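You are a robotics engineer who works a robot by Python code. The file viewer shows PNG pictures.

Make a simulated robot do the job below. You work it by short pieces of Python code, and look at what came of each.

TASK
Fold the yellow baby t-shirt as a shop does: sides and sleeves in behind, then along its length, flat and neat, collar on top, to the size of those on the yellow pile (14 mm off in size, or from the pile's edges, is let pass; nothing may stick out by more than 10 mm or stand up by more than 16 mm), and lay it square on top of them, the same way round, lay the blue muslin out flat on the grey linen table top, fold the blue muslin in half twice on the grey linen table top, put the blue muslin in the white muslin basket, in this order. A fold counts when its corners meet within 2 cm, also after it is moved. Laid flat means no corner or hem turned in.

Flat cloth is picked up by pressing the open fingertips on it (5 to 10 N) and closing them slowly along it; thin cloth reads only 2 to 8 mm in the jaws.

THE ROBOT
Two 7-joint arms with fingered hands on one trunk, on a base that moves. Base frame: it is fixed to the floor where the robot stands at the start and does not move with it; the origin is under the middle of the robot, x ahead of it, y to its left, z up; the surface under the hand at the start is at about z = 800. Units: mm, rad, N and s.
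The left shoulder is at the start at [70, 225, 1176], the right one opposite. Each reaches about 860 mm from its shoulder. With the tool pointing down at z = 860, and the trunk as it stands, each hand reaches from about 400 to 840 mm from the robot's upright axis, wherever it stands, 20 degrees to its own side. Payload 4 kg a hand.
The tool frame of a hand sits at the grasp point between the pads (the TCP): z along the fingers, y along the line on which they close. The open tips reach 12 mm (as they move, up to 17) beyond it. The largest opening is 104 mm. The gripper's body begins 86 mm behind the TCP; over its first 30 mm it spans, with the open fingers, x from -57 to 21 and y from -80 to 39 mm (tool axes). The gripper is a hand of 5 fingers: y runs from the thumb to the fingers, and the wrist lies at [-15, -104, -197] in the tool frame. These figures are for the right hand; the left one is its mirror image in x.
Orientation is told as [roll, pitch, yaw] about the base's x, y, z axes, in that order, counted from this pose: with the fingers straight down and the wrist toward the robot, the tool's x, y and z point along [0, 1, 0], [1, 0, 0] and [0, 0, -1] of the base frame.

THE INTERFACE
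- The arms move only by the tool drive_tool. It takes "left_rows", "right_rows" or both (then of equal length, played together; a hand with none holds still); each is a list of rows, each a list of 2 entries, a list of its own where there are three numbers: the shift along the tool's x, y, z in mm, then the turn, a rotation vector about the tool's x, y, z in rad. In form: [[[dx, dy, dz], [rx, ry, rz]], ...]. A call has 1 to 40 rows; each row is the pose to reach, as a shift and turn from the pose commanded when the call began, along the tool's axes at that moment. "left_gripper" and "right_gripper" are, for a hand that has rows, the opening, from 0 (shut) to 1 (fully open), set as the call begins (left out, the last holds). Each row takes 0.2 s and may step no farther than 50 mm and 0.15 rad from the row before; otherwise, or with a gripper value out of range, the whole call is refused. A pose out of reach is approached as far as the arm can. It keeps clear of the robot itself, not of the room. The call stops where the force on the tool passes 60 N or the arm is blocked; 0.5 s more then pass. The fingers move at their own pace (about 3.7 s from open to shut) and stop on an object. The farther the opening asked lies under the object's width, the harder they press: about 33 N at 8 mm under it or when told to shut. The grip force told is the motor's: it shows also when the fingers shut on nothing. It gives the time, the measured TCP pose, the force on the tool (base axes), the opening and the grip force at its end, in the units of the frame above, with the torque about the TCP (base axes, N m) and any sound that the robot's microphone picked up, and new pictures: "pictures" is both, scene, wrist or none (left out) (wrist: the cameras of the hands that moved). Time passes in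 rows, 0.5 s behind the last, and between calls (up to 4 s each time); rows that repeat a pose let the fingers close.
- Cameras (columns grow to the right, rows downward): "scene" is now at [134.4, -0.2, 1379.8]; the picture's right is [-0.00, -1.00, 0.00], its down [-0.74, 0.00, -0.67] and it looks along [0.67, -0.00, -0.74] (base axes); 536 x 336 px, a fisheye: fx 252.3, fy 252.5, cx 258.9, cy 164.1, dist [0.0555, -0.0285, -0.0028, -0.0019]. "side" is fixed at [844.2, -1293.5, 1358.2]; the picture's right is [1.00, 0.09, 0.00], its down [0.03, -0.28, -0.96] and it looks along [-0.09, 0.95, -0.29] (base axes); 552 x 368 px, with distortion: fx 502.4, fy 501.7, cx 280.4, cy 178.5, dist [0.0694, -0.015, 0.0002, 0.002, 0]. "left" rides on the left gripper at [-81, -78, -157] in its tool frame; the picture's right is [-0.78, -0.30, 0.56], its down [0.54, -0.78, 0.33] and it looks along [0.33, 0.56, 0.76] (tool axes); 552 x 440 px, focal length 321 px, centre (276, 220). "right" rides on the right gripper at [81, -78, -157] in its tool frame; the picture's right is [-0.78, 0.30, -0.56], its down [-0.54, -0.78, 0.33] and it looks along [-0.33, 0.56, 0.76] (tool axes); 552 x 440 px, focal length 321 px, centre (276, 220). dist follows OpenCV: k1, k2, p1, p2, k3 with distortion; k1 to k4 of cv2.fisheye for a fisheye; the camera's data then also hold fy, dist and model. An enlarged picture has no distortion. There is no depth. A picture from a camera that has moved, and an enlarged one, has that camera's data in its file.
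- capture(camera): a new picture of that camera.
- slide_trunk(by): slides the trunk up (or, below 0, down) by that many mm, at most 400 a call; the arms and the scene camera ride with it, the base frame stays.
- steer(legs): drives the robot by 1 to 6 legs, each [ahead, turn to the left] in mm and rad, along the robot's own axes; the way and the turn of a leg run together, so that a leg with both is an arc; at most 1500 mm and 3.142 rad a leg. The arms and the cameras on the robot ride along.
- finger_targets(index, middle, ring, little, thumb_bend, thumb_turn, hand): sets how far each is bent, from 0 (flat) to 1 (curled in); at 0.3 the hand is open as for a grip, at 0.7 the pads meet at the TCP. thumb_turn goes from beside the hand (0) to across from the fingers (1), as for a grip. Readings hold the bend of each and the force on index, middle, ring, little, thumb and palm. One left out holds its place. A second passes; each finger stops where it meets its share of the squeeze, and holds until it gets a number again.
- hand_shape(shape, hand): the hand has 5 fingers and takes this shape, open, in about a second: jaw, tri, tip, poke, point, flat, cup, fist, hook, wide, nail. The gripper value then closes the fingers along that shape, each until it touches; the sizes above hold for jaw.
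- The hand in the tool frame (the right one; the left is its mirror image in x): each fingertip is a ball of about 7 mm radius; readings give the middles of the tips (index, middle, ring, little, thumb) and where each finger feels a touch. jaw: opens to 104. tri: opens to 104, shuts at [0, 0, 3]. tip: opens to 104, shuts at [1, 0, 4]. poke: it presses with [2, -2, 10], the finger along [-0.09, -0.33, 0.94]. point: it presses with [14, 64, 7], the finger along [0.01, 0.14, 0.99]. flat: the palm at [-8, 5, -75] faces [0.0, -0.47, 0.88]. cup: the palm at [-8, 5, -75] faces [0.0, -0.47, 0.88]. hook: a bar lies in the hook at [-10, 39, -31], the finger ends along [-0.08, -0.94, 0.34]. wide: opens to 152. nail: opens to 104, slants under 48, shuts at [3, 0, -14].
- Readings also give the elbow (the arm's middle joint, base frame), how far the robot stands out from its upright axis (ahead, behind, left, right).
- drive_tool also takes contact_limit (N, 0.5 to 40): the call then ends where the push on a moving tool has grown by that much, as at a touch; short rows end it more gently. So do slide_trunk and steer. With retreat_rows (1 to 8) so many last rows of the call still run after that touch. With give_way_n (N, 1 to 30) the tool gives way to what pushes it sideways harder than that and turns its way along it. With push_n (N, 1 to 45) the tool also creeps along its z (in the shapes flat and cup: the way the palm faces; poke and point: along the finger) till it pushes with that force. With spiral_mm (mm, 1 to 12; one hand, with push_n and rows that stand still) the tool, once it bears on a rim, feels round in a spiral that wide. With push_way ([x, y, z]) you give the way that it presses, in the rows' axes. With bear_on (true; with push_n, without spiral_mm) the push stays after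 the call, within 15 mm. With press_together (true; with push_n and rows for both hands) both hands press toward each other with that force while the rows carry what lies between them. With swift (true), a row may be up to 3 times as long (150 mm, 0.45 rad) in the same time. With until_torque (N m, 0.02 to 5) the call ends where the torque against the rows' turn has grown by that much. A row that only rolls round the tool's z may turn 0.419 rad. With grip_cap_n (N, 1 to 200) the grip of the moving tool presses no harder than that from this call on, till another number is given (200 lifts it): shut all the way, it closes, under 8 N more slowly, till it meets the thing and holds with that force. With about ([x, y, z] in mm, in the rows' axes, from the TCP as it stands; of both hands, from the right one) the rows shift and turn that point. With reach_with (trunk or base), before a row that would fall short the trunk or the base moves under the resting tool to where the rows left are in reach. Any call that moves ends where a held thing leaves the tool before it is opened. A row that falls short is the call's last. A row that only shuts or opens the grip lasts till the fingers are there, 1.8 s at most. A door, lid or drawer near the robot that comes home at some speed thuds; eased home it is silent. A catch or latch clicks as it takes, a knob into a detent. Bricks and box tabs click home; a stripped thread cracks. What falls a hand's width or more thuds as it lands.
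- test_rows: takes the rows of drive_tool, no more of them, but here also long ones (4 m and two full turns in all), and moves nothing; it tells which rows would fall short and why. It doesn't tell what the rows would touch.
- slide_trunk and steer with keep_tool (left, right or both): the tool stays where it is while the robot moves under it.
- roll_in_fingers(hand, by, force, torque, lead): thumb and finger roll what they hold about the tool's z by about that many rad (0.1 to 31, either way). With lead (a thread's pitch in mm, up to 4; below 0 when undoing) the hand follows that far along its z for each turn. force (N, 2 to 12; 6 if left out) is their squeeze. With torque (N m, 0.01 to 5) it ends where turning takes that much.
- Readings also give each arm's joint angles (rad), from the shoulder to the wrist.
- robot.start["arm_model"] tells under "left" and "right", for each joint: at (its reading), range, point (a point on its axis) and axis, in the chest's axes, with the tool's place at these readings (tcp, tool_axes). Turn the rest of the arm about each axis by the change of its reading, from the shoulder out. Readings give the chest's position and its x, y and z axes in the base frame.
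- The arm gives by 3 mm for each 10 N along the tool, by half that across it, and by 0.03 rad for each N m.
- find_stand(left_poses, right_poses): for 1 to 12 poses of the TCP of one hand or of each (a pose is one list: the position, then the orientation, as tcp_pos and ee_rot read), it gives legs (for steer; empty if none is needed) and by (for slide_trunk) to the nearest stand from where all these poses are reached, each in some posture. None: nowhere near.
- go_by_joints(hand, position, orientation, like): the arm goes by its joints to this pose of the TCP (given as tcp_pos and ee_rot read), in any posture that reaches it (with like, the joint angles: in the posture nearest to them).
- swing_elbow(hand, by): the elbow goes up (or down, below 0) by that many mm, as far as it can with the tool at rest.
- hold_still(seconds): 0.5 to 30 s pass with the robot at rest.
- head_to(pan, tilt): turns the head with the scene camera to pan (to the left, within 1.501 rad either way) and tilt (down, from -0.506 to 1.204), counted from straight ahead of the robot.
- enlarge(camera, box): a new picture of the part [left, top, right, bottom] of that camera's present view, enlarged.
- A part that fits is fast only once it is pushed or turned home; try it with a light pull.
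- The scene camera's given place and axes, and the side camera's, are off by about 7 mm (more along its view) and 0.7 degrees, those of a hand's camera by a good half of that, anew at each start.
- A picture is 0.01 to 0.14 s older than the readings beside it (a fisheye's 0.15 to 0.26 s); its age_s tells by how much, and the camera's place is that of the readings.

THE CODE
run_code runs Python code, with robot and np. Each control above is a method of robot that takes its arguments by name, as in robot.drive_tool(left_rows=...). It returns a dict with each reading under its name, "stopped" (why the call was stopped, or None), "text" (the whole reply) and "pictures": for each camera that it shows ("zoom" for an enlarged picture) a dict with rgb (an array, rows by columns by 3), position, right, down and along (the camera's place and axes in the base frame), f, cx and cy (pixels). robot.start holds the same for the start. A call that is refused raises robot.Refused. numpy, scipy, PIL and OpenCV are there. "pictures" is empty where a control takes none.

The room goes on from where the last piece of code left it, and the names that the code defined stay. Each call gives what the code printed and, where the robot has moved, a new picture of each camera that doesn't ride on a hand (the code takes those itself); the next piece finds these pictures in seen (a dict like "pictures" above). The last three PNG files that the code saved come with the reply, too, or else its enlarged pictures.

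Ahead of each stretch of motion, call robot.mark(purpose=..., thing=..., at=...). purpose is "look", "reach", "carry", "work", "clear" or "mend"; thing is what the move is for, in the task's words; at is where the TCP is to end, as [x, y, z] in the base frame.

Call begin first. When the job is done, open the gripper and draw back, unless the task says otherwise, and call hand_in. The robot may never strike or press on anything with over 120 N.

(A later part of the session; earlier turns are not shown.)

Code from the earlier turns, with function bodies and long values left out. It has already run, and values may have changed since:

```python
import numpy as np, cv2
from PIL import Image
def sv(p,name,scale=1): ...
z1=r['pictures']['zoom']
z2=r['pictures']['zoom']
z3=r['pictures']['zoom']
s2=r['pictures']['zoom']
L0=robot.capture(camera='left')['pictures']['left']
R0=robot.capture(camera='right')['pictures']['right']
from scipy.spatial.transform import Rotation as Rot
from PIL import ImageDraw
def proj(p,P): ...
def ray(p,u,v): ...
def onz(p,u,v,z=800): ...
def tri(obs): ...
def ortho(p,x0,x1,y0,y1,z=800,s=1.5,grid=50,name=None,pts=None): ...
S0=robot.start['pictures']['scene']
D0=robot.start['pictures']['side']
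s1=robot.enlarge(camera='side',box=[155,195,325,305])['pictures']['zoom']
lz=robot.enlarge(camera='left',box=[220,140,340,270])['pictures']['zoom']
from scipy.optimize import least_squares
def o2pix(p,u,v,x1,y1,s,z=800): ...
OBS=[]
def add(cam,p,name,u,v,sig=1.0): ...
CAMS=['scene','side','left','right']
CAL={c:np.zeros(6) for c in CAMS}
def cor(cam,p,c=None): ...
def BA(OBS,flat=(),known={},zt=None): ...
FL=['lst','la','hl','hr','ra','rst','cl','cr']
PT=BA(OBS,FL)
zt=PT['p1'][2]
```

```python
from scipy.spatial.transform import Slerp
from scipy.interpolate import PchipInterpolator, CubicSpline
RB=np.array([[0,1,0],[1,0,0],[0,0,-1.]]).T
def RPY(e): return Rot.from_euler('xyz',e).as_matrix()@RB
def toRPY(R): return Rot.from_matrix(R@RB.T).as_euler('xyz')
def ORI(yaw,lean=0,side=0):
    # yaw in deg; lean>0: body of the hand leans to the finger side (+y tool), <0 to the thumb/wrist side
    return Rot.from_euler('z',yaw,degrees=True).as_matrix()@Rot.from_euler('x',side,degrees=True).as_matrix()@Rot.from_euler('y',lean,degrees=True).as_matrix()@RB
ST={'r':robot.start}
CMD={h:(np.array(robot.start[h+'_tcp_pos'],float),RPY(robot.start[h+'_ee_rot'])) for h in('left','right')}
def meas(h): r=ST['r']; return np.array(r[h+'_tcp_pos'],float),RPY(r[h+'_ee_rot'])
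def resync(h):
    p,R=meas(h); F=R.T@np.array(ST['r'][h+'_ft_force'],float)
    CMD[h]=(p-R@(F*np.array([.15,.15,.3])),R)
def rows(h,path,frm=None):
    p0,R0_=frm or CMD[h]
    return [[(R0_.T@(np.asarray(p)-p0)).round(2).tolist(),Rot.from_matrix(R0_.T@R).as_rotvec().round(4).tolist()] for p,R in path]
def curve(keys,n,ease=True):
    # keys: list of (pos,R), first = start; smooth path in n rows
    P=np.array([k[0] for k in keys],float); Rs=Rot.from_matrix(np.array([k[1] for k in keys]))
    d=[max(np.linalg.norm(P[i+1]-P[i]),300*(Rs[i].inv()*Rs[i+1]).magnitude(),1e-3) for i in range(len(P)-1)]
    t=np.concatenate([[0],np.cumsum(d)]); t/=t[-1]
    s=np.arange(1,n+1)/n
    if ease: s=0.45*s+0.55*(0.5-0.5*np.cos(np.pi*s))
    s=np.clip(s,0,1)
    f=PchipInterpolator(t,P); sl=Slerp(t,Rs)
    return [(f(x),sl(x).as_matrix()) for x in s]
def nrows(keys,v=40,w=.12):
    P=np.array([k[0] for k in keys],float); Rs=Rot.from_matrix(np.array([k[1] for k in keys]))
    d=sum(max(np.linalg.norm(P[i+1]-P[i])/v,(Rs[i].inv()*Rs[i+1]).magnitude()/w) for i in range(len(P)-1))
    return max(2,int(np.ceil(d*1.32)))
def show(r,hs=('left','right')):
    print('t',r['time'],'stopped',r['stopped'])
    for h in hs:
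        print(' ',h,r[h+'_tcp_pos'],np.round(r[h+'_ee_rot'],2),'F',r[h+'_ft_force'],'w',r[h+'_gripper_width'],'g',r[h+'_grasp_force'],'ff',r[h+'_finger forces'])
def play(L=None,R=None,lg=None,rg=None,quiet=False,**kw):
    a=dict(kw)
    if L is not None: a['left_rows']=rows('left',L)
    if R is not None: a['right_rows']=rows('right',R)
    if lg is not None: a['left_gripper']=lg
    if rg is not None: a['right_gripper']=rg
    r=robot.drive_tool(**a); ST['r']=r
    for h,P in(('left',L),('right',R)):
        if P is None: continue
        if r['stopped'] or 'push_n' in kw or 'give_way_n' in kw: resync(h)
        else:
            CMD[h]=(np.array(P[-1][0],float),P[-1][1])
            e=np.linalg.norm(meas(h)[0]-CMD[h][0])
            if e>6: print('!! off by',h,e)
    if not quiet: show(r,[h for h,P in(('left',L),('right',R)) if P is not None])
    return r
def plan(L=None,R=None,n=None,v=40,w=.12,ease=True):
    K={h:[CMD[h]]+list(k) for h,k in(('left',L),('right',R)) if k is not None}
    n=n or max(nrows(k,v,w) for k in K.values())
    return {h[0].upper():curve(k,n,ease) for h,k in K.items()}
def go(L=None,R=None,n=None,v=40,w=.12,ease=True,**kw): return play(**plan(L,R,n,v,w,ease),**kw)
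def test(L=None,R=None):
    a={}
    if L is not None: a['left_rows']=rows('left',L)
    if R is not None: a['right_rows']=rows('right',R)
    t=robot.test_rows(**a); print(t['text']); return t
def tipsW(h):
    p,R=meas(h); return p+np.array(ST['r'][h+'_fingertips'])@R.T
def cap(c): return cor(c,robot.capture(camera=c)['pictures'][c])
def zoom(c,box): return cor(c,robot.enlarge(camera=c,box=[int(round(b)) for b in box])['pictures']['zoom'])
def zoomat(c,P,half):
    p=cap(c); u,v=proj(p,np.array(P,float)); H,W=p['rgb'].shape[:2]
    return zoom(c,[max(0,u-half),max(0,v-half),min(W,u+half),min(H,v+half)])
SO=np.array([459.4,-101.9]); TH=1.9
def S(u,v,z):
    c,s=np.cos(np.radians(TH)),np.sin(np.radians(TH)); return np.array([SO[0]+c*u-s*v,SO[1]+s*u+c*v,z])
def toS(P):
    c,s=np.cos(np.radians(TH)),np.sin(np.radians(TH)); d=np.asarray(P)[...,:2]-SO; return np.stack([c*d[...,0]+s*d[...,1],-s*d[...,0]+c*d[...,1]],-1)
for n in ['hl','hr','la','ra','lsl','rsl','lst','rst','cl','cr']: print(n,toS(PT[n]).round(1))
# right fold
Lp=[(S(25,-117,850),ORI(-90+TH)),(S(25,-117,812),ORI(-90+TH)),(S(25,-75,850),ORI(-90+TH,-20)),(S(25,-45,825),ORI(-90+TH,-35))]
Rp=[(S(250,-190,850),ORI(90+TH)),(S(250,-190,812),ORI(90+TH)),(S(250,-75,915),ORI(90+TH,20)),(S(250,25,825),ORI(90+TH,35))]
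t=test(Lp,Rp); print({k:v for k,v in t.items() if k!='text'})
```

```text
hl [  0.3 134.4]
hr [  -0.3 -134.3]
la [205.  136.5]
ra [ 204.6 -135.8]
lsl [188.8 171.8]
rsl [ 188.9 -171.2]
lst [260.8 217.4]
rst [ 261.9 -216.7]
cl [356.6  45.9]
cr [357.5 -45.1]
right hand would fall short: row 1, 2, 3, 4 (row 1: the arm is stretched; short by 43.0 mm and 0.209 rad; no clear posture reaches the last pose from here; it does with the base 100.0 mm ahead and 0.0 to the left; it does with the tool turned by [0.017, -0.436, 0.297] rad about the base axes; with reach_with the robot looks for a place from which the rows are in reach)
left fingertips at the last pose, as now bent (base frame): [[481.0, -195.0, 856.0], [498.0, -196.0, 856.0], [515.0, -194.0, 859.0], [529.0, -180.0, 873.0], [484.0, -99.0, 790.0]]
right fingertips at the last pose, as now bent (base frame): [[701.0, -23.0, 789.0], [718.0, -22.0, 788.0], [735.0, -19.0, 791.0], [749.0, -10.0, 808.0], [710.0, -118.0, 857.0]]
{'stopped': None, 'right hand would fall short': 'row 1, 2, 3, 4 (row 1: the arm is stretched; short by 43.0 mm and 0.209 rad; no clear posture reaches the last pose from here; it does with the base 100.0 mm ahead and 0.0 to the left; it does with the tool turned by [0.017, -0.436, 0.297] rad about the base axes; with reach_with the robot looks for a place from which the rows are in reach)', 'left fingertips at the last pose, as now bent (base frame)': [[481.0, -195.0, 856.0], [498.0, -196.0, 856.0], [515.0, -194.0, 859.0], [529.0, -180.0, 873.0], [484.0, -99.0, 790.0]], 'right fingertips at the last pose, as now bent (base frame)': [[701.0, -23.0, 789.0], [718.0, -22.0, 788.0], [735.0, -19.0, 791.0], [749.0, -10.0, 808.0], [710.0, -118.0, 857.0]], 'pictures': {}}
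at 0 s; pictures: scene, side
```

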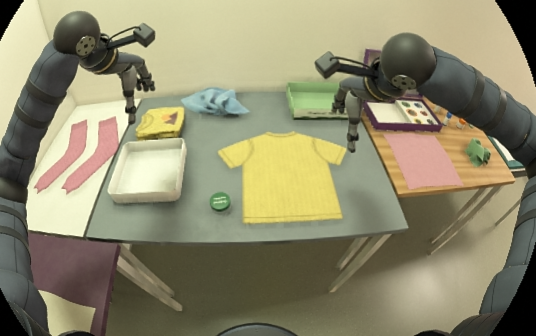

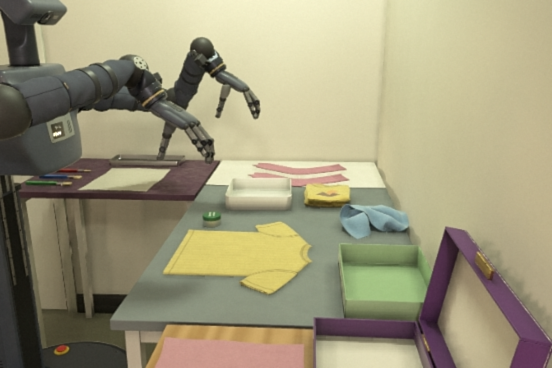

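```python
AM=robot.start['arm_model']
def fk(h,q):
    m=AM[h]; R=np.eye(3); t=np.zeros(3); pts=[]; axs=[]
    for i in range(7):
        a=np.array(m['axis'][i]); a=a/np.linalg.norm(a); p=np.array(m['point'][i])
        pts.append(R@p+t); axs.append(R@a)
        Ri=cv2.Rodrigues(a*(q[i]-m['at'][i]))[0]
        t=R@(p-Ri@p)+t; R=R@Ri
    return R@np.array(m['tcp'])+t, R@np.array(m['tool_axes']).T, np.array(pts), np.array(axs)
def ik(h,P,R,stand,q0=None):
    # stand: x,y,heading,chest z
    Rz=Rot.from_euler('z',stand[2]).as_matrix(); Pc=Rz.T@(np.asarray(P)-[stand[0],stand[1],stand[3]]); Rc=Rz.T@R
    rg=np.array(AM[h]['range']); q0=np.array(AM[h]['at']) if q0 is None else q0
    mid=rg.mean(1); hw=(rg[:,1]-rg[:,0])/2
    def f(q):
        p,Rr,_,_=fk(h,q)
        return np.concatenate([p-Pc,300*cv2.Rodrigues(Rr@Rc.T)[0].ravel(),0.6*((q-mid)/hw)**3,0.2*(q-q0)])
    s=least_squares(f,np.clip(q0,rg[:,0]+.03,rg[:,1]-.03),bounds=(rg[:,0]+.02,rg[:,1]-.02),max_nfev=60)
    pts=fk(h,s.x)[2]@Rz.T+[stand[0],stand[1],stand[3]]
    return s.x,np.linalg.norm(s.fun[:6]),pts
for (u,v) in [(85,140),(82,70),(65,172),(0,175),(60,20),(40,345),(110,360)]:
    d=ray(cor('side',D0),u,v); o=cor('side',D0)['position']
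    print((u,v),[(o+d*(y-o[1])/d[1]).round(0) for y in(-100,0)])
print(onz(S0,258,324,250),onz(S0,258,324,150))
sv(robot.enlarge(camera='side',box=[0,0,260,368])['pictures']['zoom'],'s3.png',2)
Lm=[(S(250,190,812),ORI(-90+TH)),(S(250,75,915),ORI(-90+TH,20)),(S(250,-25,825),ORI(-90+TH,35))]
Rm=[(S(25,117,812),ORI(90+TH)),(S(25,75,850),ORI(90+TH,-20)),(S(25,45,825),ORI(90+TH,-35))]
for stand in [(130,0,0,1176),(180,0,0,1176),(180,0,0,1120),(220,0,0,1176)]:
    print(stand)
    for h,pp in(('left',Lp[1:]),('right',Rp[1:]),('left',Lm),('right',Rm)):
        q=None
        for P,R in pp:
            q,e,pts=ik(h,P,R,stand,q); print('  ',h,P.round(),'err %.1f'%e,q.round(2),'elb',pts[3].round(),'wr',pts[5].round())
```

```text
(85, 140) [array([ 240., -100., 1088.]), array([ 190.,    0., 1065.])]
(82, 70) [array([ 253., -100., 1260.]), array([ 203.,    0., 1251.])]
(65, 172) [array([ 178., -100., 1002.]), array([123.,   0., 972.])]
(0, 175) [array([   5., -100.,  989.]), array([-65.,   0., 958.])]
(60, 20) [array([ 214., -100., 1373.]), array([ 162.,    0., 1374.])]
(40, 345) [array([  46., -100.,  484.]), array([-21.,   0., 411.])]
(110, 360) [array([ 247., -100.,  446.]), array([197.,   0., 370.])]
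[256.79292376   3.208985   250.        ] [267.62607332   3.51071849 150.        ]
(130, 0, 0, 1176)
   left [ 488. -218.  812.] err 0.0 [ 0.89 -0.04 -1.39  1.57  0.92 -1.09 -0.06] elb [457. 192. 972.] wr [ 500. -113. 1009.]
   left [ 487. -176.  850.] err 0.0 [ 0.7   0.23 -1.21  1.85  0.97 -0.86 -0.25] elb [415. 282. 932.] wr [ 496.  -10. 1000.]
   left [ 486. -146.  825.] err 0.0 [ 0.47  0.37 -1.09  1.83  1.32 -0.61 -0.77] elb [351. 327. 900.] wr [494.  53. 927.]
   right [ 716. -284.  812.] err 0.0 [ 1.18  0.75 -1.4   0.99  2.05 -1.27 -1.56] elb [ 436. -437. 1084.] wr [ 734. -387. 1009.]
   right [ 712. -169.  915.] err 0.0 [ 1.38  0.58 -1.38  1.32  1.63 -1.42 -0.89] elb [ 482. -389. 1126.] wr [ 728. -199. 1136.]
   right [708. -69. 825.] err 0.0 [ 1.31  0.19 -1.53  1.08  1.37 -1.41 -0.71] elb [ 516. -269. 1091.] wr [ 723.  -41. 1046.]
   left [703.  96. 812.] err 0.0 [ 1.02  0.52 -1.15  1.26  1.63 -1.15 -1.02] elb [ 456.  373. 1029.] wr [ 715.  201. 1009.]
   left [707. -19. 915.] err 0.0 [ 1.35  0.14 -1.32  1.12  1.45 -1.43 -0.6 ] elb [ 523.  250. 1110.] wr [ 721.   13. 1136.]
   left [ 710. -119.  825.] err 18.9 [ 1.33 -0.38 -1.57  0.44  1.41 -1.34 -0.71] elb [ 490.   84. 1104.] wr [ 709. -129. 1050.]
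   right [481.  16. 812.] err 0.0 [ 1.16  0.59 -1.68  2.04  1.19 -0.79 -0.14] elb [ 461. -392. 1060.] wr [ 499.  -88. 1009.]
   right [482. -26. 850.] err 0.0 [ 0.99  0.91 -1.51  2.11  1.69 -0.55 -0.77] elb [ 384. -472. 1057.] wr [ 502. -191. 1000.]
   right [483. -56. 825.] err 0.0 [ 0.43  0.92 -0.99  1.94  2.13 -0.72 -1.45] elb [ 298. -478.  987.] wr [ 504. -254.  927.]
(180, 0, 0, 1176)
   left [ 488. -218.  812.] err 0.0 [ 0.82 -0.04 -1.43  1.7   0.79 -1.15  0.06] elb [493. 193. 955.] wr [ 500. -113. 1009.]
   left [ 487. -176.  850.] err 0.0 [ 0.61  0.23 -1.24  1.99  0.81 -0.91 -0.13] elb [442. 283. 913.] wr [ 496.  -10. 1000.]
   left [ 486. -146.  825.] err 0.0 [ 0.41  0.41 -1.16  1.96  1.12 -0.56 -0.6 ] elb [380. 340. 895.] wr [494.  53. 927.]
   right [ 716. -284.  812.] err 0.0 [ 1.13  0.92 -1.38  1.28  2.02 -1.18 -1.45] elb [ 446. -475. 1086.] wr [ 734. -387. 1009.]
   right [ 712. -169.  915.] err 0.0 [ 1.33  0.69 -1.35  1.57  1.59 -1.42 -0.75] elb [ 510. -420. 1117.] wr [ 728. -199. 1136.]
   right [708. -69. 825.] err 0.0 [ 1.25  0.29 -1.49  1.36  1.29 -1.46 -0.54] elb [ 556. -301. 1077.] wr [ 723.  -41. 1046.]
   left [703.  96. 812.] err 0.0 [ 0.91  0.61 -1.08  1.51  1.52 -1.16 -0.88] elb [ 476.  400. 1011.] wr [ 715.  201. 1009.]
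   left [707. -19. 915.] err 0.0 [ 1.33  0.23 -1.35  1.39  1.43 -1.42 -0.42] elb [ 568.  281. 1104.] wr [ 721.   13. 1136.]
   left [ 710. -119.  825.] err 0.0 [ 1.29 -0.32 -1.54  0.67  1.33 -1.41 -0.54] elb [ 545.  103. 1092.] wr [ 726. -146. 1047.]
   right [481.  16. 812.] err 0.0 [ 1.07  0.61 -1.67  2.19  1.   -0.86  0.02] elb [ 497. -397. 1039.] wr [ 499.  -88. 1009.]
   right [482. -26. 850.] err 0.0 [ 0.9   0.96 -1.51  2.26  1.45 -0.52 -0.58] elb [ 412. -484. 1050.] wr [ 502. -191. 1000.]
   right [483. -56. 825.] err 0.0 [ 0.47  1.04 -1.18  2.08  2.21 -0.55 -1.55] elb [ 339. -501. 1017.] wr [ 504. -254.  927.]
(180, 0, 0, 1120)
   left [ 488. -218.  812.] err 0.0 [ 1.01 -0.05 -1.45  1.78  0.92 -1.17  0.2 ] elb [530. 190. 948.] wr [ 500. -113. 1009.]
   left [ 487. -176.  850.] err 0.0 [ 0.82  0.24 -1.31  2.07  0.85 -0.93  0.08] elb [492. 285. 903.] wr [ 496.  -10. 1000.]
   left [ 486. -146.  825.] err 0.0 [ 0.55  0.44 -1.21  2.09  1.   -0.6  -0.31] elb [417. 347. 863.] wr [494.  53. 927.]
   right [ 716. -284.  812.] err 0.0 [ 1.17  0.96 -1.3   1.36  1.99 -1.28 -1.35] elb [ 441. -484. 1045.] wr [ 734. -387. 1009.]
   right [ 712. -169.  915.] err 0.0 [ 1.39  0.68 -1.26  1.58  1.63 -1.55 -0.72] elb [ 515. -418. 1078.] wr [ 728. -199. 1136.]
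   right [708. -69. 825.] err 0.0 [ 1.31  0.31 -1.42  1.41  1.33 -1.57 -0.52] elb [ 561. -306. 1041.] wr [ 723.  -41. 1046.]
   left [703.  96. 812.] err 0.0 [ 1.01  0.65 -1.09  1.58  1.58 -1.21 -0.79] elb [486. 410. 983.] wr [ 715.  201. 1009.]
   left [707. -19. 915.] err 0.0 [ 1.47  0.23 -1.37  1.39  1.55 -1.45 -0.4 ] elb [ 574.  282. 1090.] wr [ 721.   13. 1136.]
   left [ 710. -119.  825.] err 0.0 [ 1.41 -0.28 -1.55  0.77  1.43 -1.47 -0.48] elb [ 557.  114. 1070.] wr [ 726. -146. 1047.]
   right [481.  16. 812.] err 0.0 [ 1.22  0.61 -1.64  2.28  1.12 -0.91  0.1 ] elb [ 514. -398. 1023.] wr [ 499.  -88. 1009.]
   right [482. -26. 850.] err 0.0 [ 1.04  0.99 -1.48  2.36  1.49 -0.58 -0.45] elb [ 421. -490. 1022.] wr [ 502. -191. 1000.]
   right [483. -56. 825.] err 0.0 [ 0.59  1.12 -1.19  2.22  2.18 -0.53 -1.37] elb [ 346. -514.  991.] wr [ 504. -254.  927.]
(220, 0, 0, 1176)
   left [ 488. -218.  812.] err 0.0 [ 0.77 -0.05 -1.46  1.79  0.7  -1.2   0.15] elb [519. 189. 941.] wr [ 500. -113. 1009.]
   left [ 487. -176.  850.] err 0.0 [ 0.54  0.23 -1.28  2.08  0.68 -0.95 -0.05] elb [463. 282. 900.] wr [ 496.  -10. 1000.]
   left [ 486. -146.  825.] err 0.0 [ 0.33  0.43 -1.19  2.06  0.95 -0.56 -0.5 ] elb [396. 345. 887.] wr [494.  53. 927.]
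   right [ 716. -284.  812.] err 0.0 [ 1.1   1.03 -1.41  1.47  2.02 -1.11 -1.4 ] elb [ 457. -498. 1095.] wr [ 734. -387. 1009.]
   right [ 712. -169.  915.] err 0.0 [ 1.31  0.77 -1.34  1.75  1.57 -1.41 -0.66] elb [ 533. -440. 1116.] wr [ 728. -199. 1136.]
   right [708. -69. 825.] err 0.0 [ 1.22  0.35 -1.49  1.54  1.26 -1.48 -0.42] elb [ 588. -320. 1070.] wr [ 723.  -41. 1046.]
   left [703.  96. 812.] err 0.0 [ 0.85  0.69 -1.08  1.68  1.48 -1.13 -0.79] elb [ 495.  421. 1007.] wr [ 715.  201. 1009.]
   left [707. -19. 915.] err 0.0 [ 1.25  0.26 -1.27  1.57  1.34 -1.49 -0.31] elb [ 599.  292. 1079.] wr [ 721.   13. 1136.]
   left [ 710. -119.  825.] err 0.0 [ 1.25 -0.22 -1.51  0.95  1.25 -1.46 -0.36] elb [ 591.  133. 1077.] wr [ 726. -146. 1047.]
   right [481.  16. 812.] err 0.0 [ 1.03  0.6  -1.71  2.29  0.85 -0.9   0.16] elb [ 531. -396. 1029.] wr [ 499.  -88. 1009.]
   right [482. -26. 850.] err 0.0 [ 0.87  1.   -1.56  2.37  1.23 -0.49 -0.41] elb [ 440. -491. 1050.] wr [ 502. -191. 1000.]
   right [483. -56. 825.] err 0.0 [ 0.29  1.08 -1.08  2.19  2.09 -0.53 -1.51] elb [ 348. -508. 1014.] wr [ 504. -254.  927.]
at 0 s; pictures: s3.png
```

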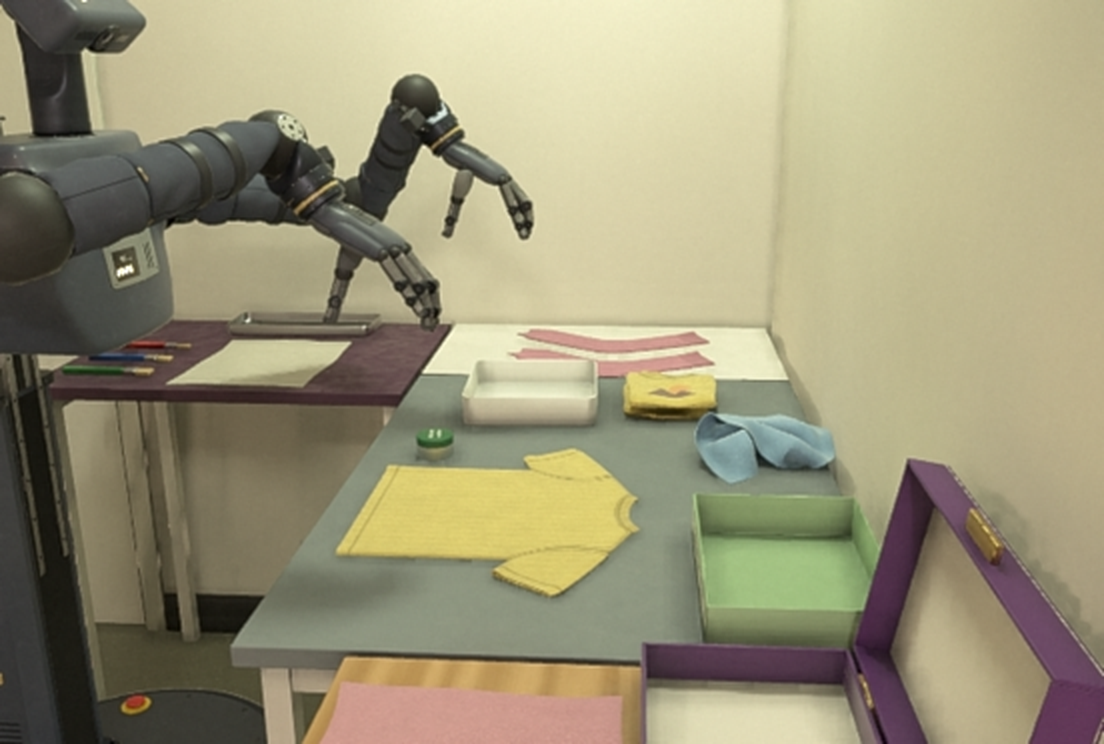

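```python
robot.mark(purpose='reach',thing='yellow baby t-shirt',at=[680,-179,1075])
r=robot.steer(legs=[[165,0]]); ST['r']=r; show(r); print(r['robot x, y, heading'],r['chest position'],r['chest axes'])
for h in('left','right'): CMD[h]=meas(h)
t=test(Lp,Rp)
S1=cor('scene',r['pictures']['scene'])
ortho(S1,380,850,-340,200,s=1.8,name='o2.png',pts=[PT[n] for n in FL])
```

```text
t 1.8 stopped None
  left [727.9, 239.5, 1106.7] [0. 0. 0.] F [1.2, -0.3, 1.8] w 103.6 g 0.0 ff [0.0, 0.0, 0.0, 0.0, 0.1, 0.0]
  right [680.8, -177.6, 1074.2] [0. 0. 0.] F [1.0, -1.4, -0.1] w 103.6 g 0.1 ff [0.0, 0.0, 0.0, 0.0, 0.1, 0.0]
[164.7, -2.1, 0.0] [166.3, 0.1, 1176.2] [[1.0, 0.0015, -0.0018], [-0.0015, 1.0, 0.0], [0.0018, 0.0, 1.0]]
every row is in reach
left fingertips at the last pose, as now bent (base frame): [[480.0, -195.0, 856.0], [497.0, -196.0, 856.0], [514.0, -194.0, 860.0], [528.0, -180.0, 874.0], [483.0, -99.0, 790.0]]
right fingertips at the last pose, as now bent (base frame): [[700.0, -23.0, 790.0], [717.0, -22.0, 789.0], [734.0, -20.0, 792.0], [748.0, -10.0, 809.0], [709.0, -118.0, 858.0]]
at 2 s; pictures: scene, side, o2.png
```

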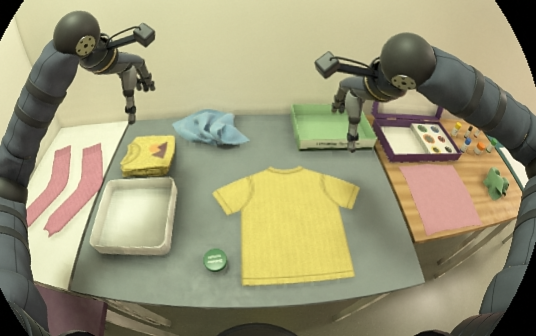

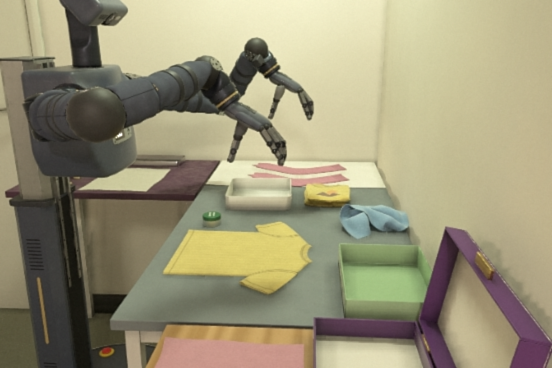

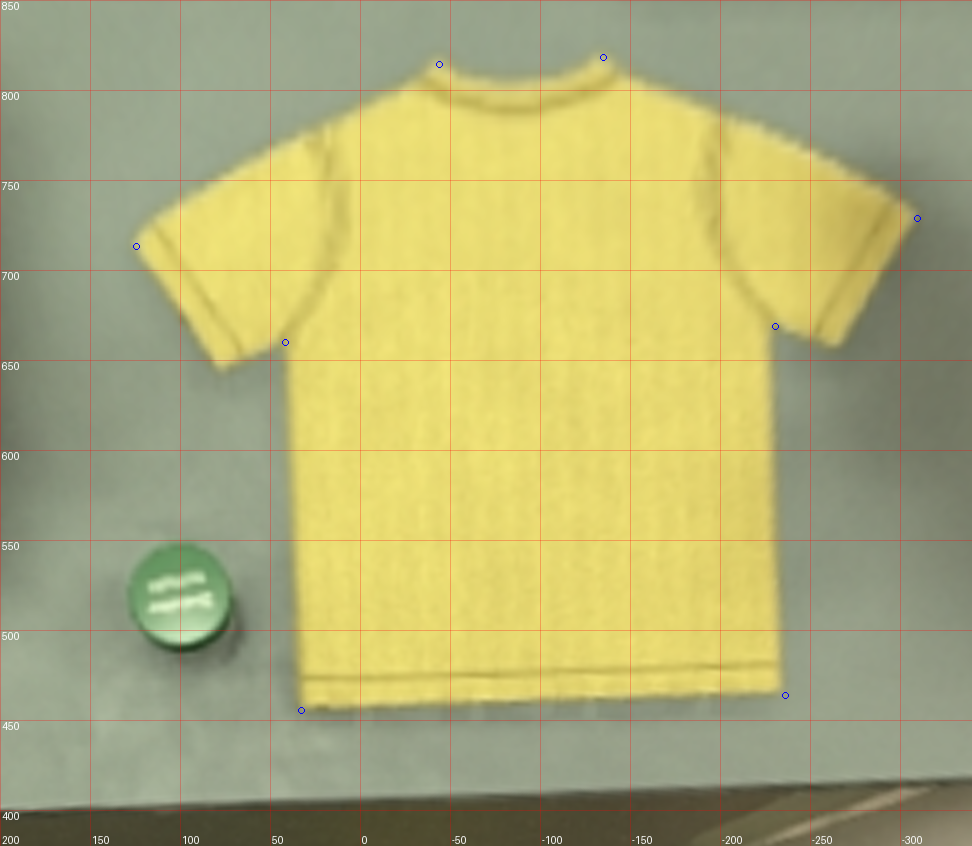

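```python
raw=lambda c,box: robot.enlarge(camera=c,box=box)['pictures']['zoom']
z4=raw('scene',[205,150,370,300]); z5=raw('scene',[112,118,188,194]); L1=robot.capture(camera='left')['pictures']['left']; R1=robot.capture(camera='right')['pictures']['right']
z6=raw('scene',[165,90,255,165]); s4=raw('side',[330,185,420,250])
robot.mark(purpose='reach',thing='yellow baby t-shirt',at=S(25,-117,840).tolist())
pl=plan(L=[(S(70,0,970),ORI(-62)),(S(25,-117,840),ORI(-90+TH))],R=[(S(245,-175,950),ORI(60)),(S(250,-186,840),ORI(90+TH))])
print(len(pl['L'])); t=test(**pl)
if 'every row' in t['text']:
    r=play(**pl,lg=.28,rg=.28)
    for h in('left','right'): print(r[h+'_fingertips'],r[h+'_elbow'],r[h+'_joint angles']); print(toS(tipsW(h)).round(1),tipsW(h)[:,2].round(1))
    L2=robot.capture(camera='left')['pictures']['left']; R2=robot.capture(camera='right')['pictures']['right']
    sv(L2,'L.png',1.6); sv(R2,'R.png',1.6)
```

```text
20
every row is in reach
left fingertips at the last pose, as now bent (base frame): [[482.0, -276.0, 838.0], [499.0, -276.0, 837.0], [516.0, -277.0, 841.0], [531.0, -273.0, 860.0], [484.0, -159.0, 839.0]]
right fingertips at the last pose, as now bent (base frame): [[706.0, -222.0, 838.0], [723.0, -220.0, 837.0], [740.0, -220.0, 841.0], [755.0, -221.0, 860.0], [716.0, -339.0, 839.0]]
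t 6.3 stopped None
  left [486.1, -217.9, 840.6] [-0.    0.   -1.54] F [1.1, 1.0, 1.1] w 30.4 g 0.0 ff [0.1, 0.0, 0.1, 0.0, 0.1, 0.1]
  right [714.1, -280.3, 840.6] [ 0.  -0.   1.6] F [0.0, -0.7, 0.2] w 28.7 g 0.1 ff [0.0, 0.0, 0.0, 0.1, 0.0, 0.0]
[[-6.4, 22.5, 3.6], [10.0, 21.5, 3.3], [27.5, 21.4, 0.8], [43.6, 23.6, -12.4], [0.1, -23.1, 3.2]] [516.0, 195.0, 1005.0] [1.021, -0.033, -1.508, 1.71, 0.934, -1.077, 0.166]
[[  16.4 -139.3]
 [  32.8 -138.3]
 [  50.3 -138.2]
 [  66.5 -140.5]
 [  22.9  -93.7]] [836.9 837.2 839.7 852.8 837.5]
[[5.8, 21.9, 4.1], [-10.7, 22.2, 4.4], [-26.9, 21.3, 0.2], [-42.7, 24.5, -12.2], [-0.5, -23.2, 3.0]] [442.0, -473.0, 1106.0] [1.239, 0.909, -1.468, 1.262, 2.086, -1.204, -1.438]
[[ 242.9 -164.8]
 [ 259.4 -164.5]
 [ 275.6 -165.5]
 [ 291.4 -162.4]
 [ 249.1 -209.9]] [836.6 836.3 840.5 852.8 837.5]
at 6 s; pictures: scene, side, L.png, R.png
```

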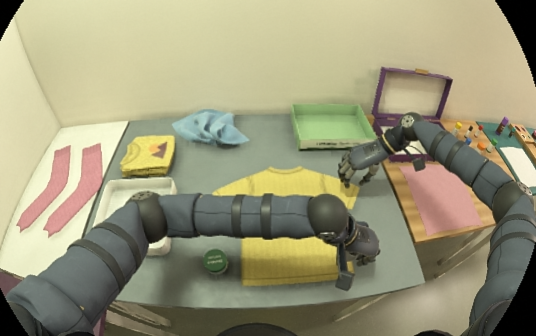

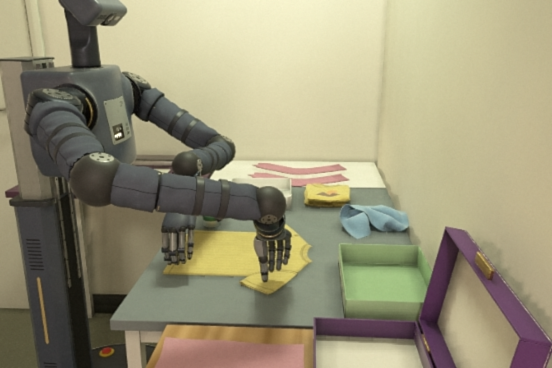

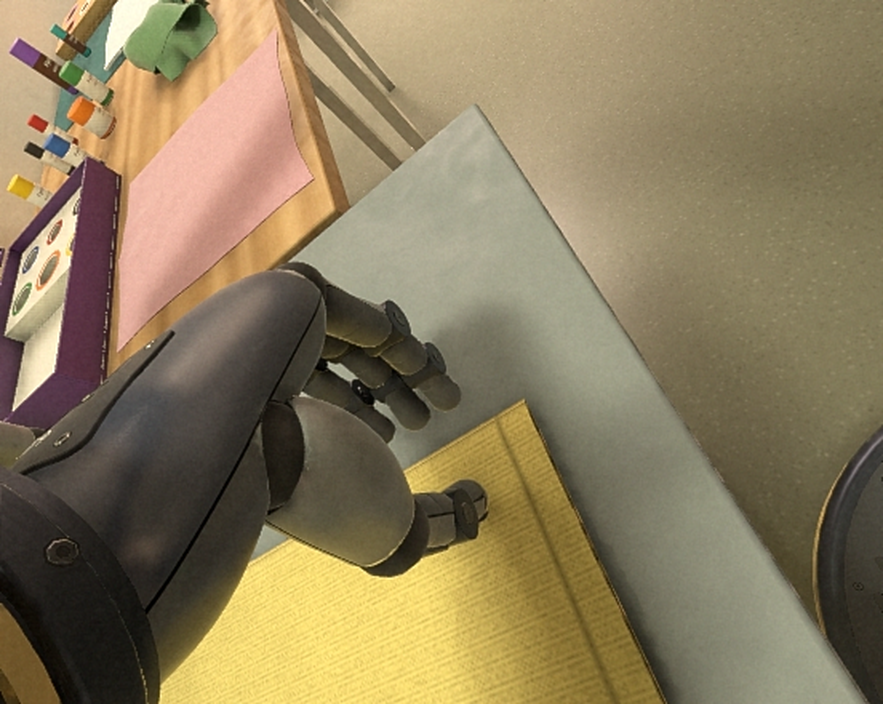

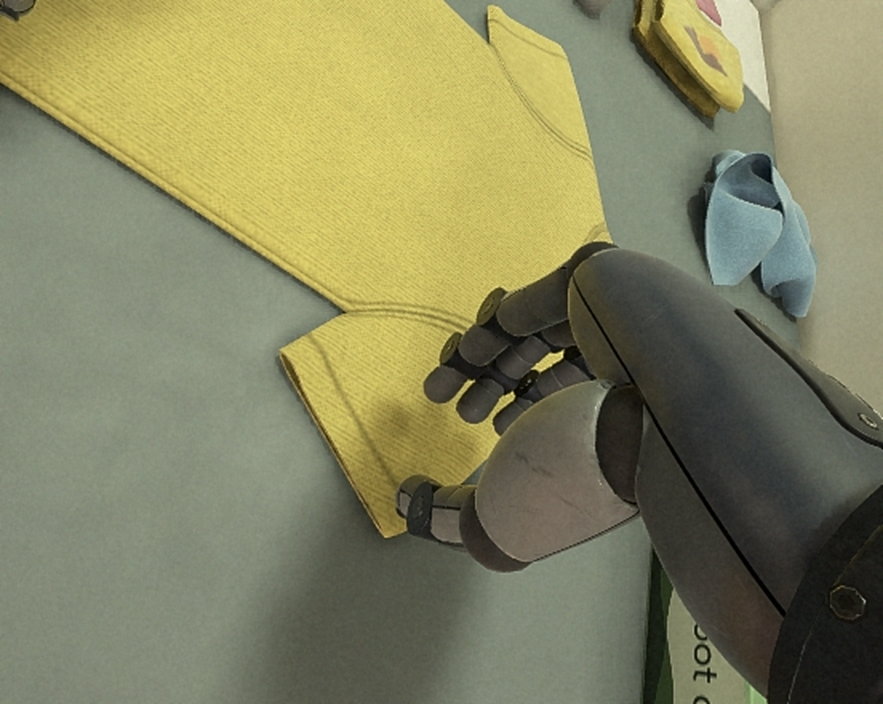

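```python
k=lambda u,v,s=1.6:((u+.5)/s-.5,(v+.5)/s-.5)
add('left',L2,'hr',*k(525,400),.7); add('left',L2,'Li',*k(443,393),1.2); add('left',L2,'Lm',*k(413,413),1.2)
for n,uv in dict(rsl=(279,352),ra=(345,312),rst=(387,538),lsl=(489,7),la=(487,40)).items(): add('right',R2,n,*k(*uv),1.2)
add('right',R2,'Ri',*k(441,386),1.2); add('right',R2,'Rm',*k(474,406),1.2)
KN={'Li':(tipsW('left')[0],.8),'Lm':(tipsW('left')[1],.8),'Ri':(tipsW('right')[0],.8),'Rm':(tipsW('right')[1],.8)}
PT=BA(OBS,FL,KN)
for n in ['hl','hr','la','ra','lsl','rsl','lst','rst','cl','cr','p1','p2','pc']: print(n,PT[n].round(1),toS(PT[n]).round(1))
sv(z4,'z4.png',1.8); sv(z5,'z5.png',1.6); sv(z6,'z6.png',1.6)
```

```text
scene [ 2.4 -1.7 -1.2] [0.17 0.6  0.13]
side [-0.6 -1.1 -1.9] [ 0.05 -0.04 -0.16]
left [ 0.  -0.4 -8.1] [ 0.01  0.29 -0.03]
right [-0.1  0.9 -0.3] [-0.33 -0.5   0.13]
z 801.2450099473068 cost 17.197496873427873
hl [452.5  30.7 802.2] [ -2.5 132.8]
hr [ 460.6 -237.2  800.3] [  -3.3 -135.3]
la [656.1  39.1 800.8] [201.3 134.4]
ra [ 664.9 -232.5  801.1] [ 201.1 -137.3]
lsl [639.7  73.9 802.9] [186.  169.7]
rsl [ 650.3 -268.2  803.1] [ 185.2 -172.5]
lst [709.9 121.7 802.1] [257.8 215.2]
rst [ 725.1 -311.3  801.4] [ 258.6 -218.1]
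cl [810.7 -46.5 801.2] [353.   43.7]
cr [ 814.5 -137.1  800.8] [353.8 -47. ]
p1 [888.7 289.5 837.9] [442.1 376.9]
p2 [813.4 284.  837.9] [366.6 373.9]
pc [806.2 440.2 826.1] [364.6 530.3]
at 6 s; pictures: z4.png, z5.png, z6.png
```

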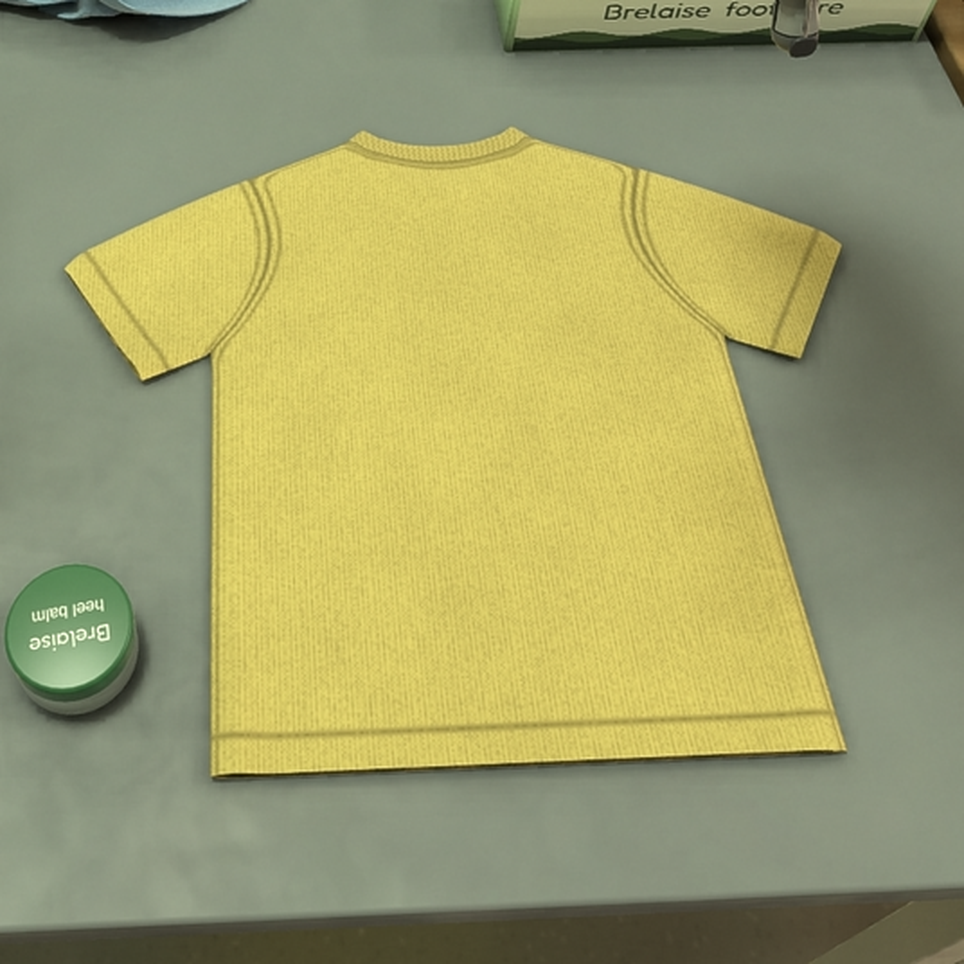

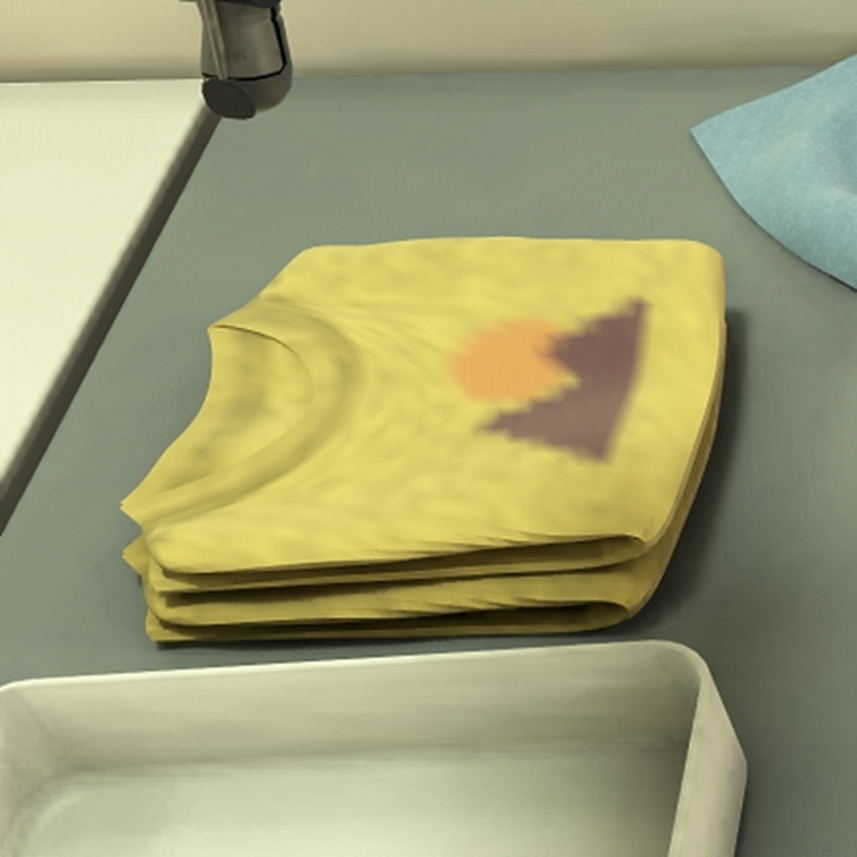

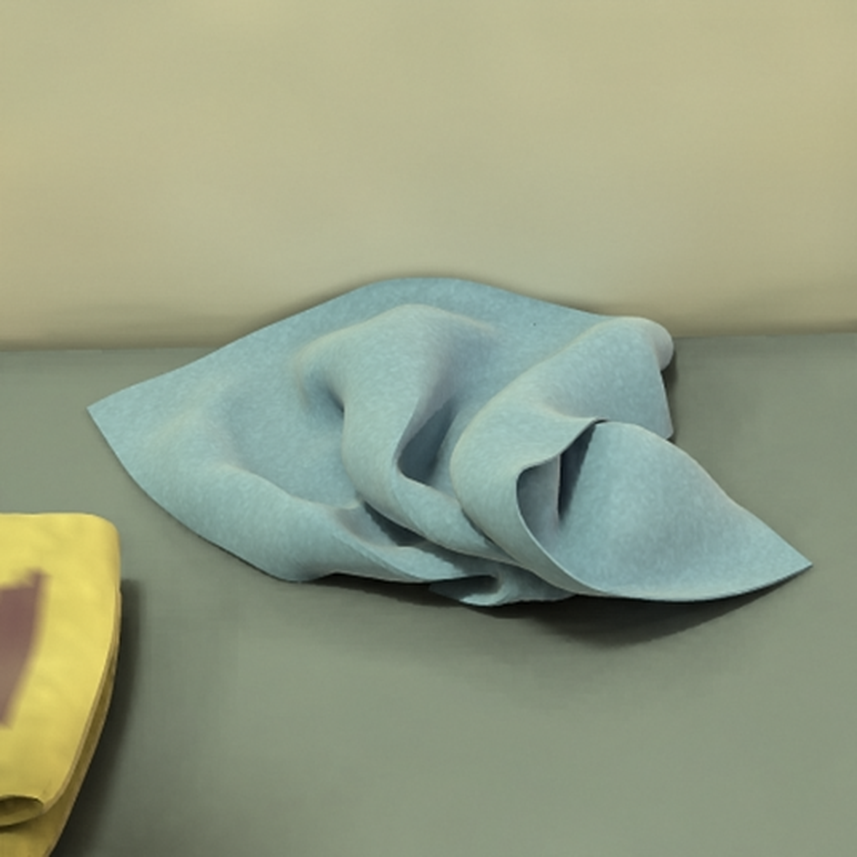

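```python
SO=np.array([456.5,-103.2])
OL=ORI(-90+TH); OR_=ORI(90+TH)
robot.mark(purpose='reach',thing='yellow baby t-shirt',at=S(26,-115,812).tolist())
r=go(L=[(S(26,-115,817),OL)],R=[(S(250,-185,817),OR_)],n=3)
robot.mark(purpose='work',thing='yellow baby t-shirt',at=S(26,-101,811).tolist())
r=play(L=[CMD['left']]*4,R=[CMD['right']]*4,push_n=7)
print(r['text'])
for h in('left','right'): print(toS(tipsW(h)).round(1).tolist(),tipsW(h)[:,2].round(1))
La=zoomat('left',meas('left')[0],90); Ra=zoomat('right',meas('right')[0],90)
sv(La,'L.png',1.3); sv(Ra,'R.png',1.3)
```

```text
t 7.3 stopped None
  left [484.7, -217.3, 817.6] [-0.    0.   -1.54] F [0.4, 1.1, 1.6] w 30.4 g 0.1 ff [0.1, 0.0, 0.0, 0.0, 0.0, 0.1]
  right [711.6, -280.2, 817.9] [ 0.  -0.   1.6] F [-0.5, -1.9, -0.1] w 28.7 g 0.1 ff [0.0, 0.0, 0.0, 0.0, 0.0, 0.0]
t 8.4 stopped None
  left [483.7, -217.4, 813.0] [ 0.    0.   -1.54] F [0.9, 1.0, 4.5] w 30.8 g 0.1 ff [0.0, 0.0, 0.0, 0.1, 0.1, 0.0]
  right [711.4, -279.9, 813.1] [-0.  -0.   1.6] F [0.6, -1.6, 6.5] w 29.0 g 0.0 ff [0.0, 0.1, 0.1, 0.0, 0.1, 0.1]
time: 8.4
left_tcp_pos: [483.7, -217.4, 813.0]
left_ee_rot: [0.0, 0.002, -1.536]
left_ft_force: [0.9, 1.0, 4.5]
left_mean force: [0.53, 0.78, 1.85]
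left_moment: [0.11, 0.01, 0.21]
left_gripper_width: 30.8
left_grasp_force: 0.1
left_shape: jaw
left_bend: [0.59, 0.59, 0.59, 0.59, 0.58, 1.0]
left_finger forces: [0.0, 0.0, 0.0, 0.1, 0.1, 0.0]
left_fingertips: [[-6.4, 22.5, 3.6], [10.0, 21.5, 3.3], [27.5, 21.4, 0.8], [43.6, 23.6, -12.4], [0.1, -23.1, 3.2]]
left_joint angles: [0.976, -0.026, -1.543, 1.674, 0.894, -1.028, 0.147]
left_elbow: [507.0, 197.0, 991.0]
right_tcp_pos: [711.4, -279.9, 813.1]
right_ee_rot: [-0.002, -0.003, 1.602]
right_ft_force: [0.6, -1.6, 6.5]
right_mean force: [0.28, -1.29, 3.3]
right_moment: [0.09, -0.09, 0.08]
right_gripper_width: 29.0
right_grasp_force: 0.0
right_shape: jaw
right_bend: [0.59, 0.59, 0.59, 0.59, 0.59, 1.0]
right_finger forces: [0.0, 0.1, 0.1, 0.0, 0.1, 0.1]
right_fingertips: [[6.9, 21.1, 3.9], [-10.8, 22.3, 2.9], [-26.9, 21.3, 0.2], [-42.7, 24.5, -12.2], [0.1, -22.2, 3.2]]
right_joint angles: [1.183, 0.888, -1.461, 1.229, 2.077, -1.171, -1.48]
right_elbow: [443.0, -468.0, 1093.0]
left joints allow a turn about the tool's z of: [1.222, -1.047]
right joints allow a turn about the tool's z of: [0.873, -1.745]
trunk travel left (down, up): [-671.0, 269.0]
robot x, y, heading: [164.6, -2.1, 0.0]
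stands out: [610.0, 270.0, 310.0, 540.0]
chest position: [163.8, 0.3, 1175.6]
chest axes: [[1.0, 0.0014, 0.0006], [-0.0014, 1.0, -0.0002], [-0.0006, 0.0002, 1.0]]
head pan, tilt: [-0.002, 0.84]
[[17.0, -137.5], [33.4, -136.5], [50.9, -136.4], [67.0, -138.6], [23.5, -91.9]] [809.4 809.7 812.2 825.4 809.8]
[[242.1, -163.9], [259.8, -162.8], [275.8, -163.8], [291.6, -160.7], [248.8, -207.2]] [809.2 810.3 813.  825.5 809.8]
at 8 s; pictures: scene, side, L.png, R.png
```

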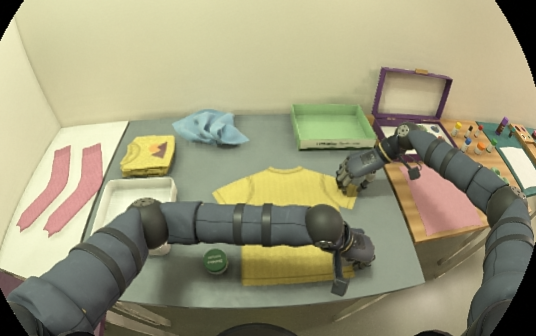

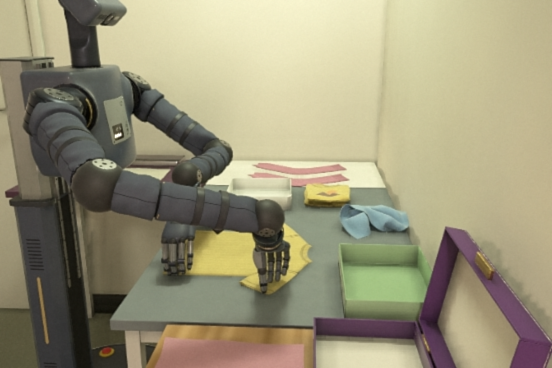

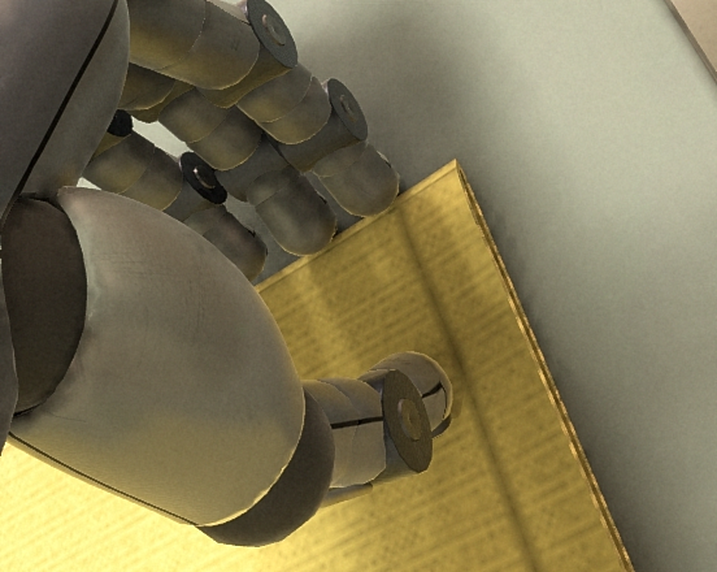

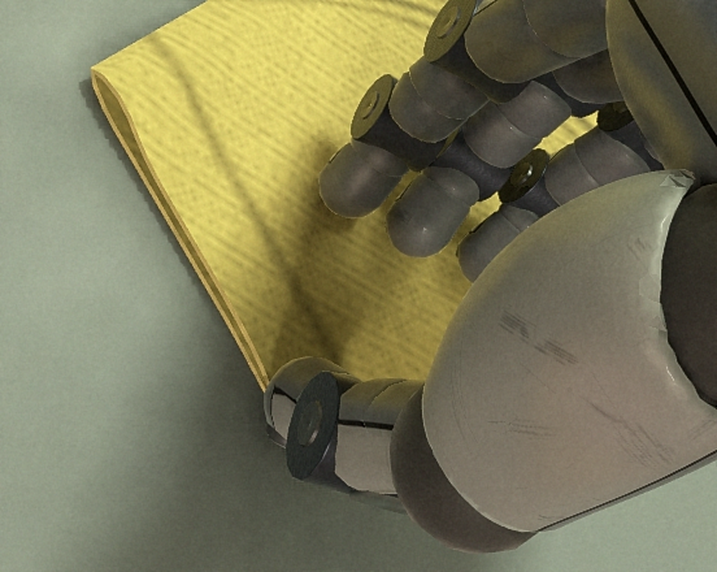

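```python
def shiftpath(h,d,n,hold=0):
    p,R=CMD[h]; return [(p+np.asarray(d)*min(1,(i+1)/n),R) for i in range(n+hold)]
ev=S(0,1,0)-S(0,0,0); eu=S(1,0,0)-S(0,0,0); ez=np.array([0,0,1.])
r=play(L=shiftpath('left',ev*12,5,3),R=shiftpath('right',ev*12,5,3),lg=0,rg=0,push_n=7)
for h in('left','right'): print(r[h+'_fingertips'],toS(tipsW(h)).round(1).tolist(),tipsW(h)[:,2].round(1))
La=zoomat('left',meas('left')[0],90); Ra=zoomat('right',meas('right')[0],90)
sv(La,'L.png',1.3); sv(Ra,'R.png',1.3)
sv(zoom('side',[155,215,325,305]),'s.png',1.6)
```

```text
t 10.5 stopped None
  left [483.0, -206.1, 813.6] [ 0.    0.   -1.54] F [1.0, -0.6, 5.8] w 0.0 g 32.7 ff [0.0, 0.0, 0.0, 0.0, 0.0, 0.1]
  right [710.5, -267.9, 812.7] [-0.   0.   1.6] F [0.2, -0.6, 5.2] w 0.0 g 33.0 ff [0.0, 0.0, 0.1, 0.0, 0.0, 0.0]
[[-5.9, 2.7, 4.2], [9.2, 3.0, 4.8], [26.9, -0.2, 1.1], [43.2, 1.5, -11.0], [0.1, -8.4, 3.0]] [[17.2, -106.4], [32.3, -106.7], [50.0, -103.5], [66.3, -105.2], [23.2, -95.3]] [809.4 808.8 812.6 824.7 810.6]
[[5.6, -0.2, 3.5], [-14.4, 5.0, 3.8], [-28.1, -0.1, 0.4], [-42.9, 1.9, -11.8], [-1.8, -0.1, 2.1]] [[242.8, -173.2], [262.8, -168.1], [276.5, -173.2], [291.3, -171.3], [250.2, -173.1]] [809.2 808.9 812.4 824.7 810.6]
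at 10 s; pictures: scene, side, L.png, R.png, s.png
```

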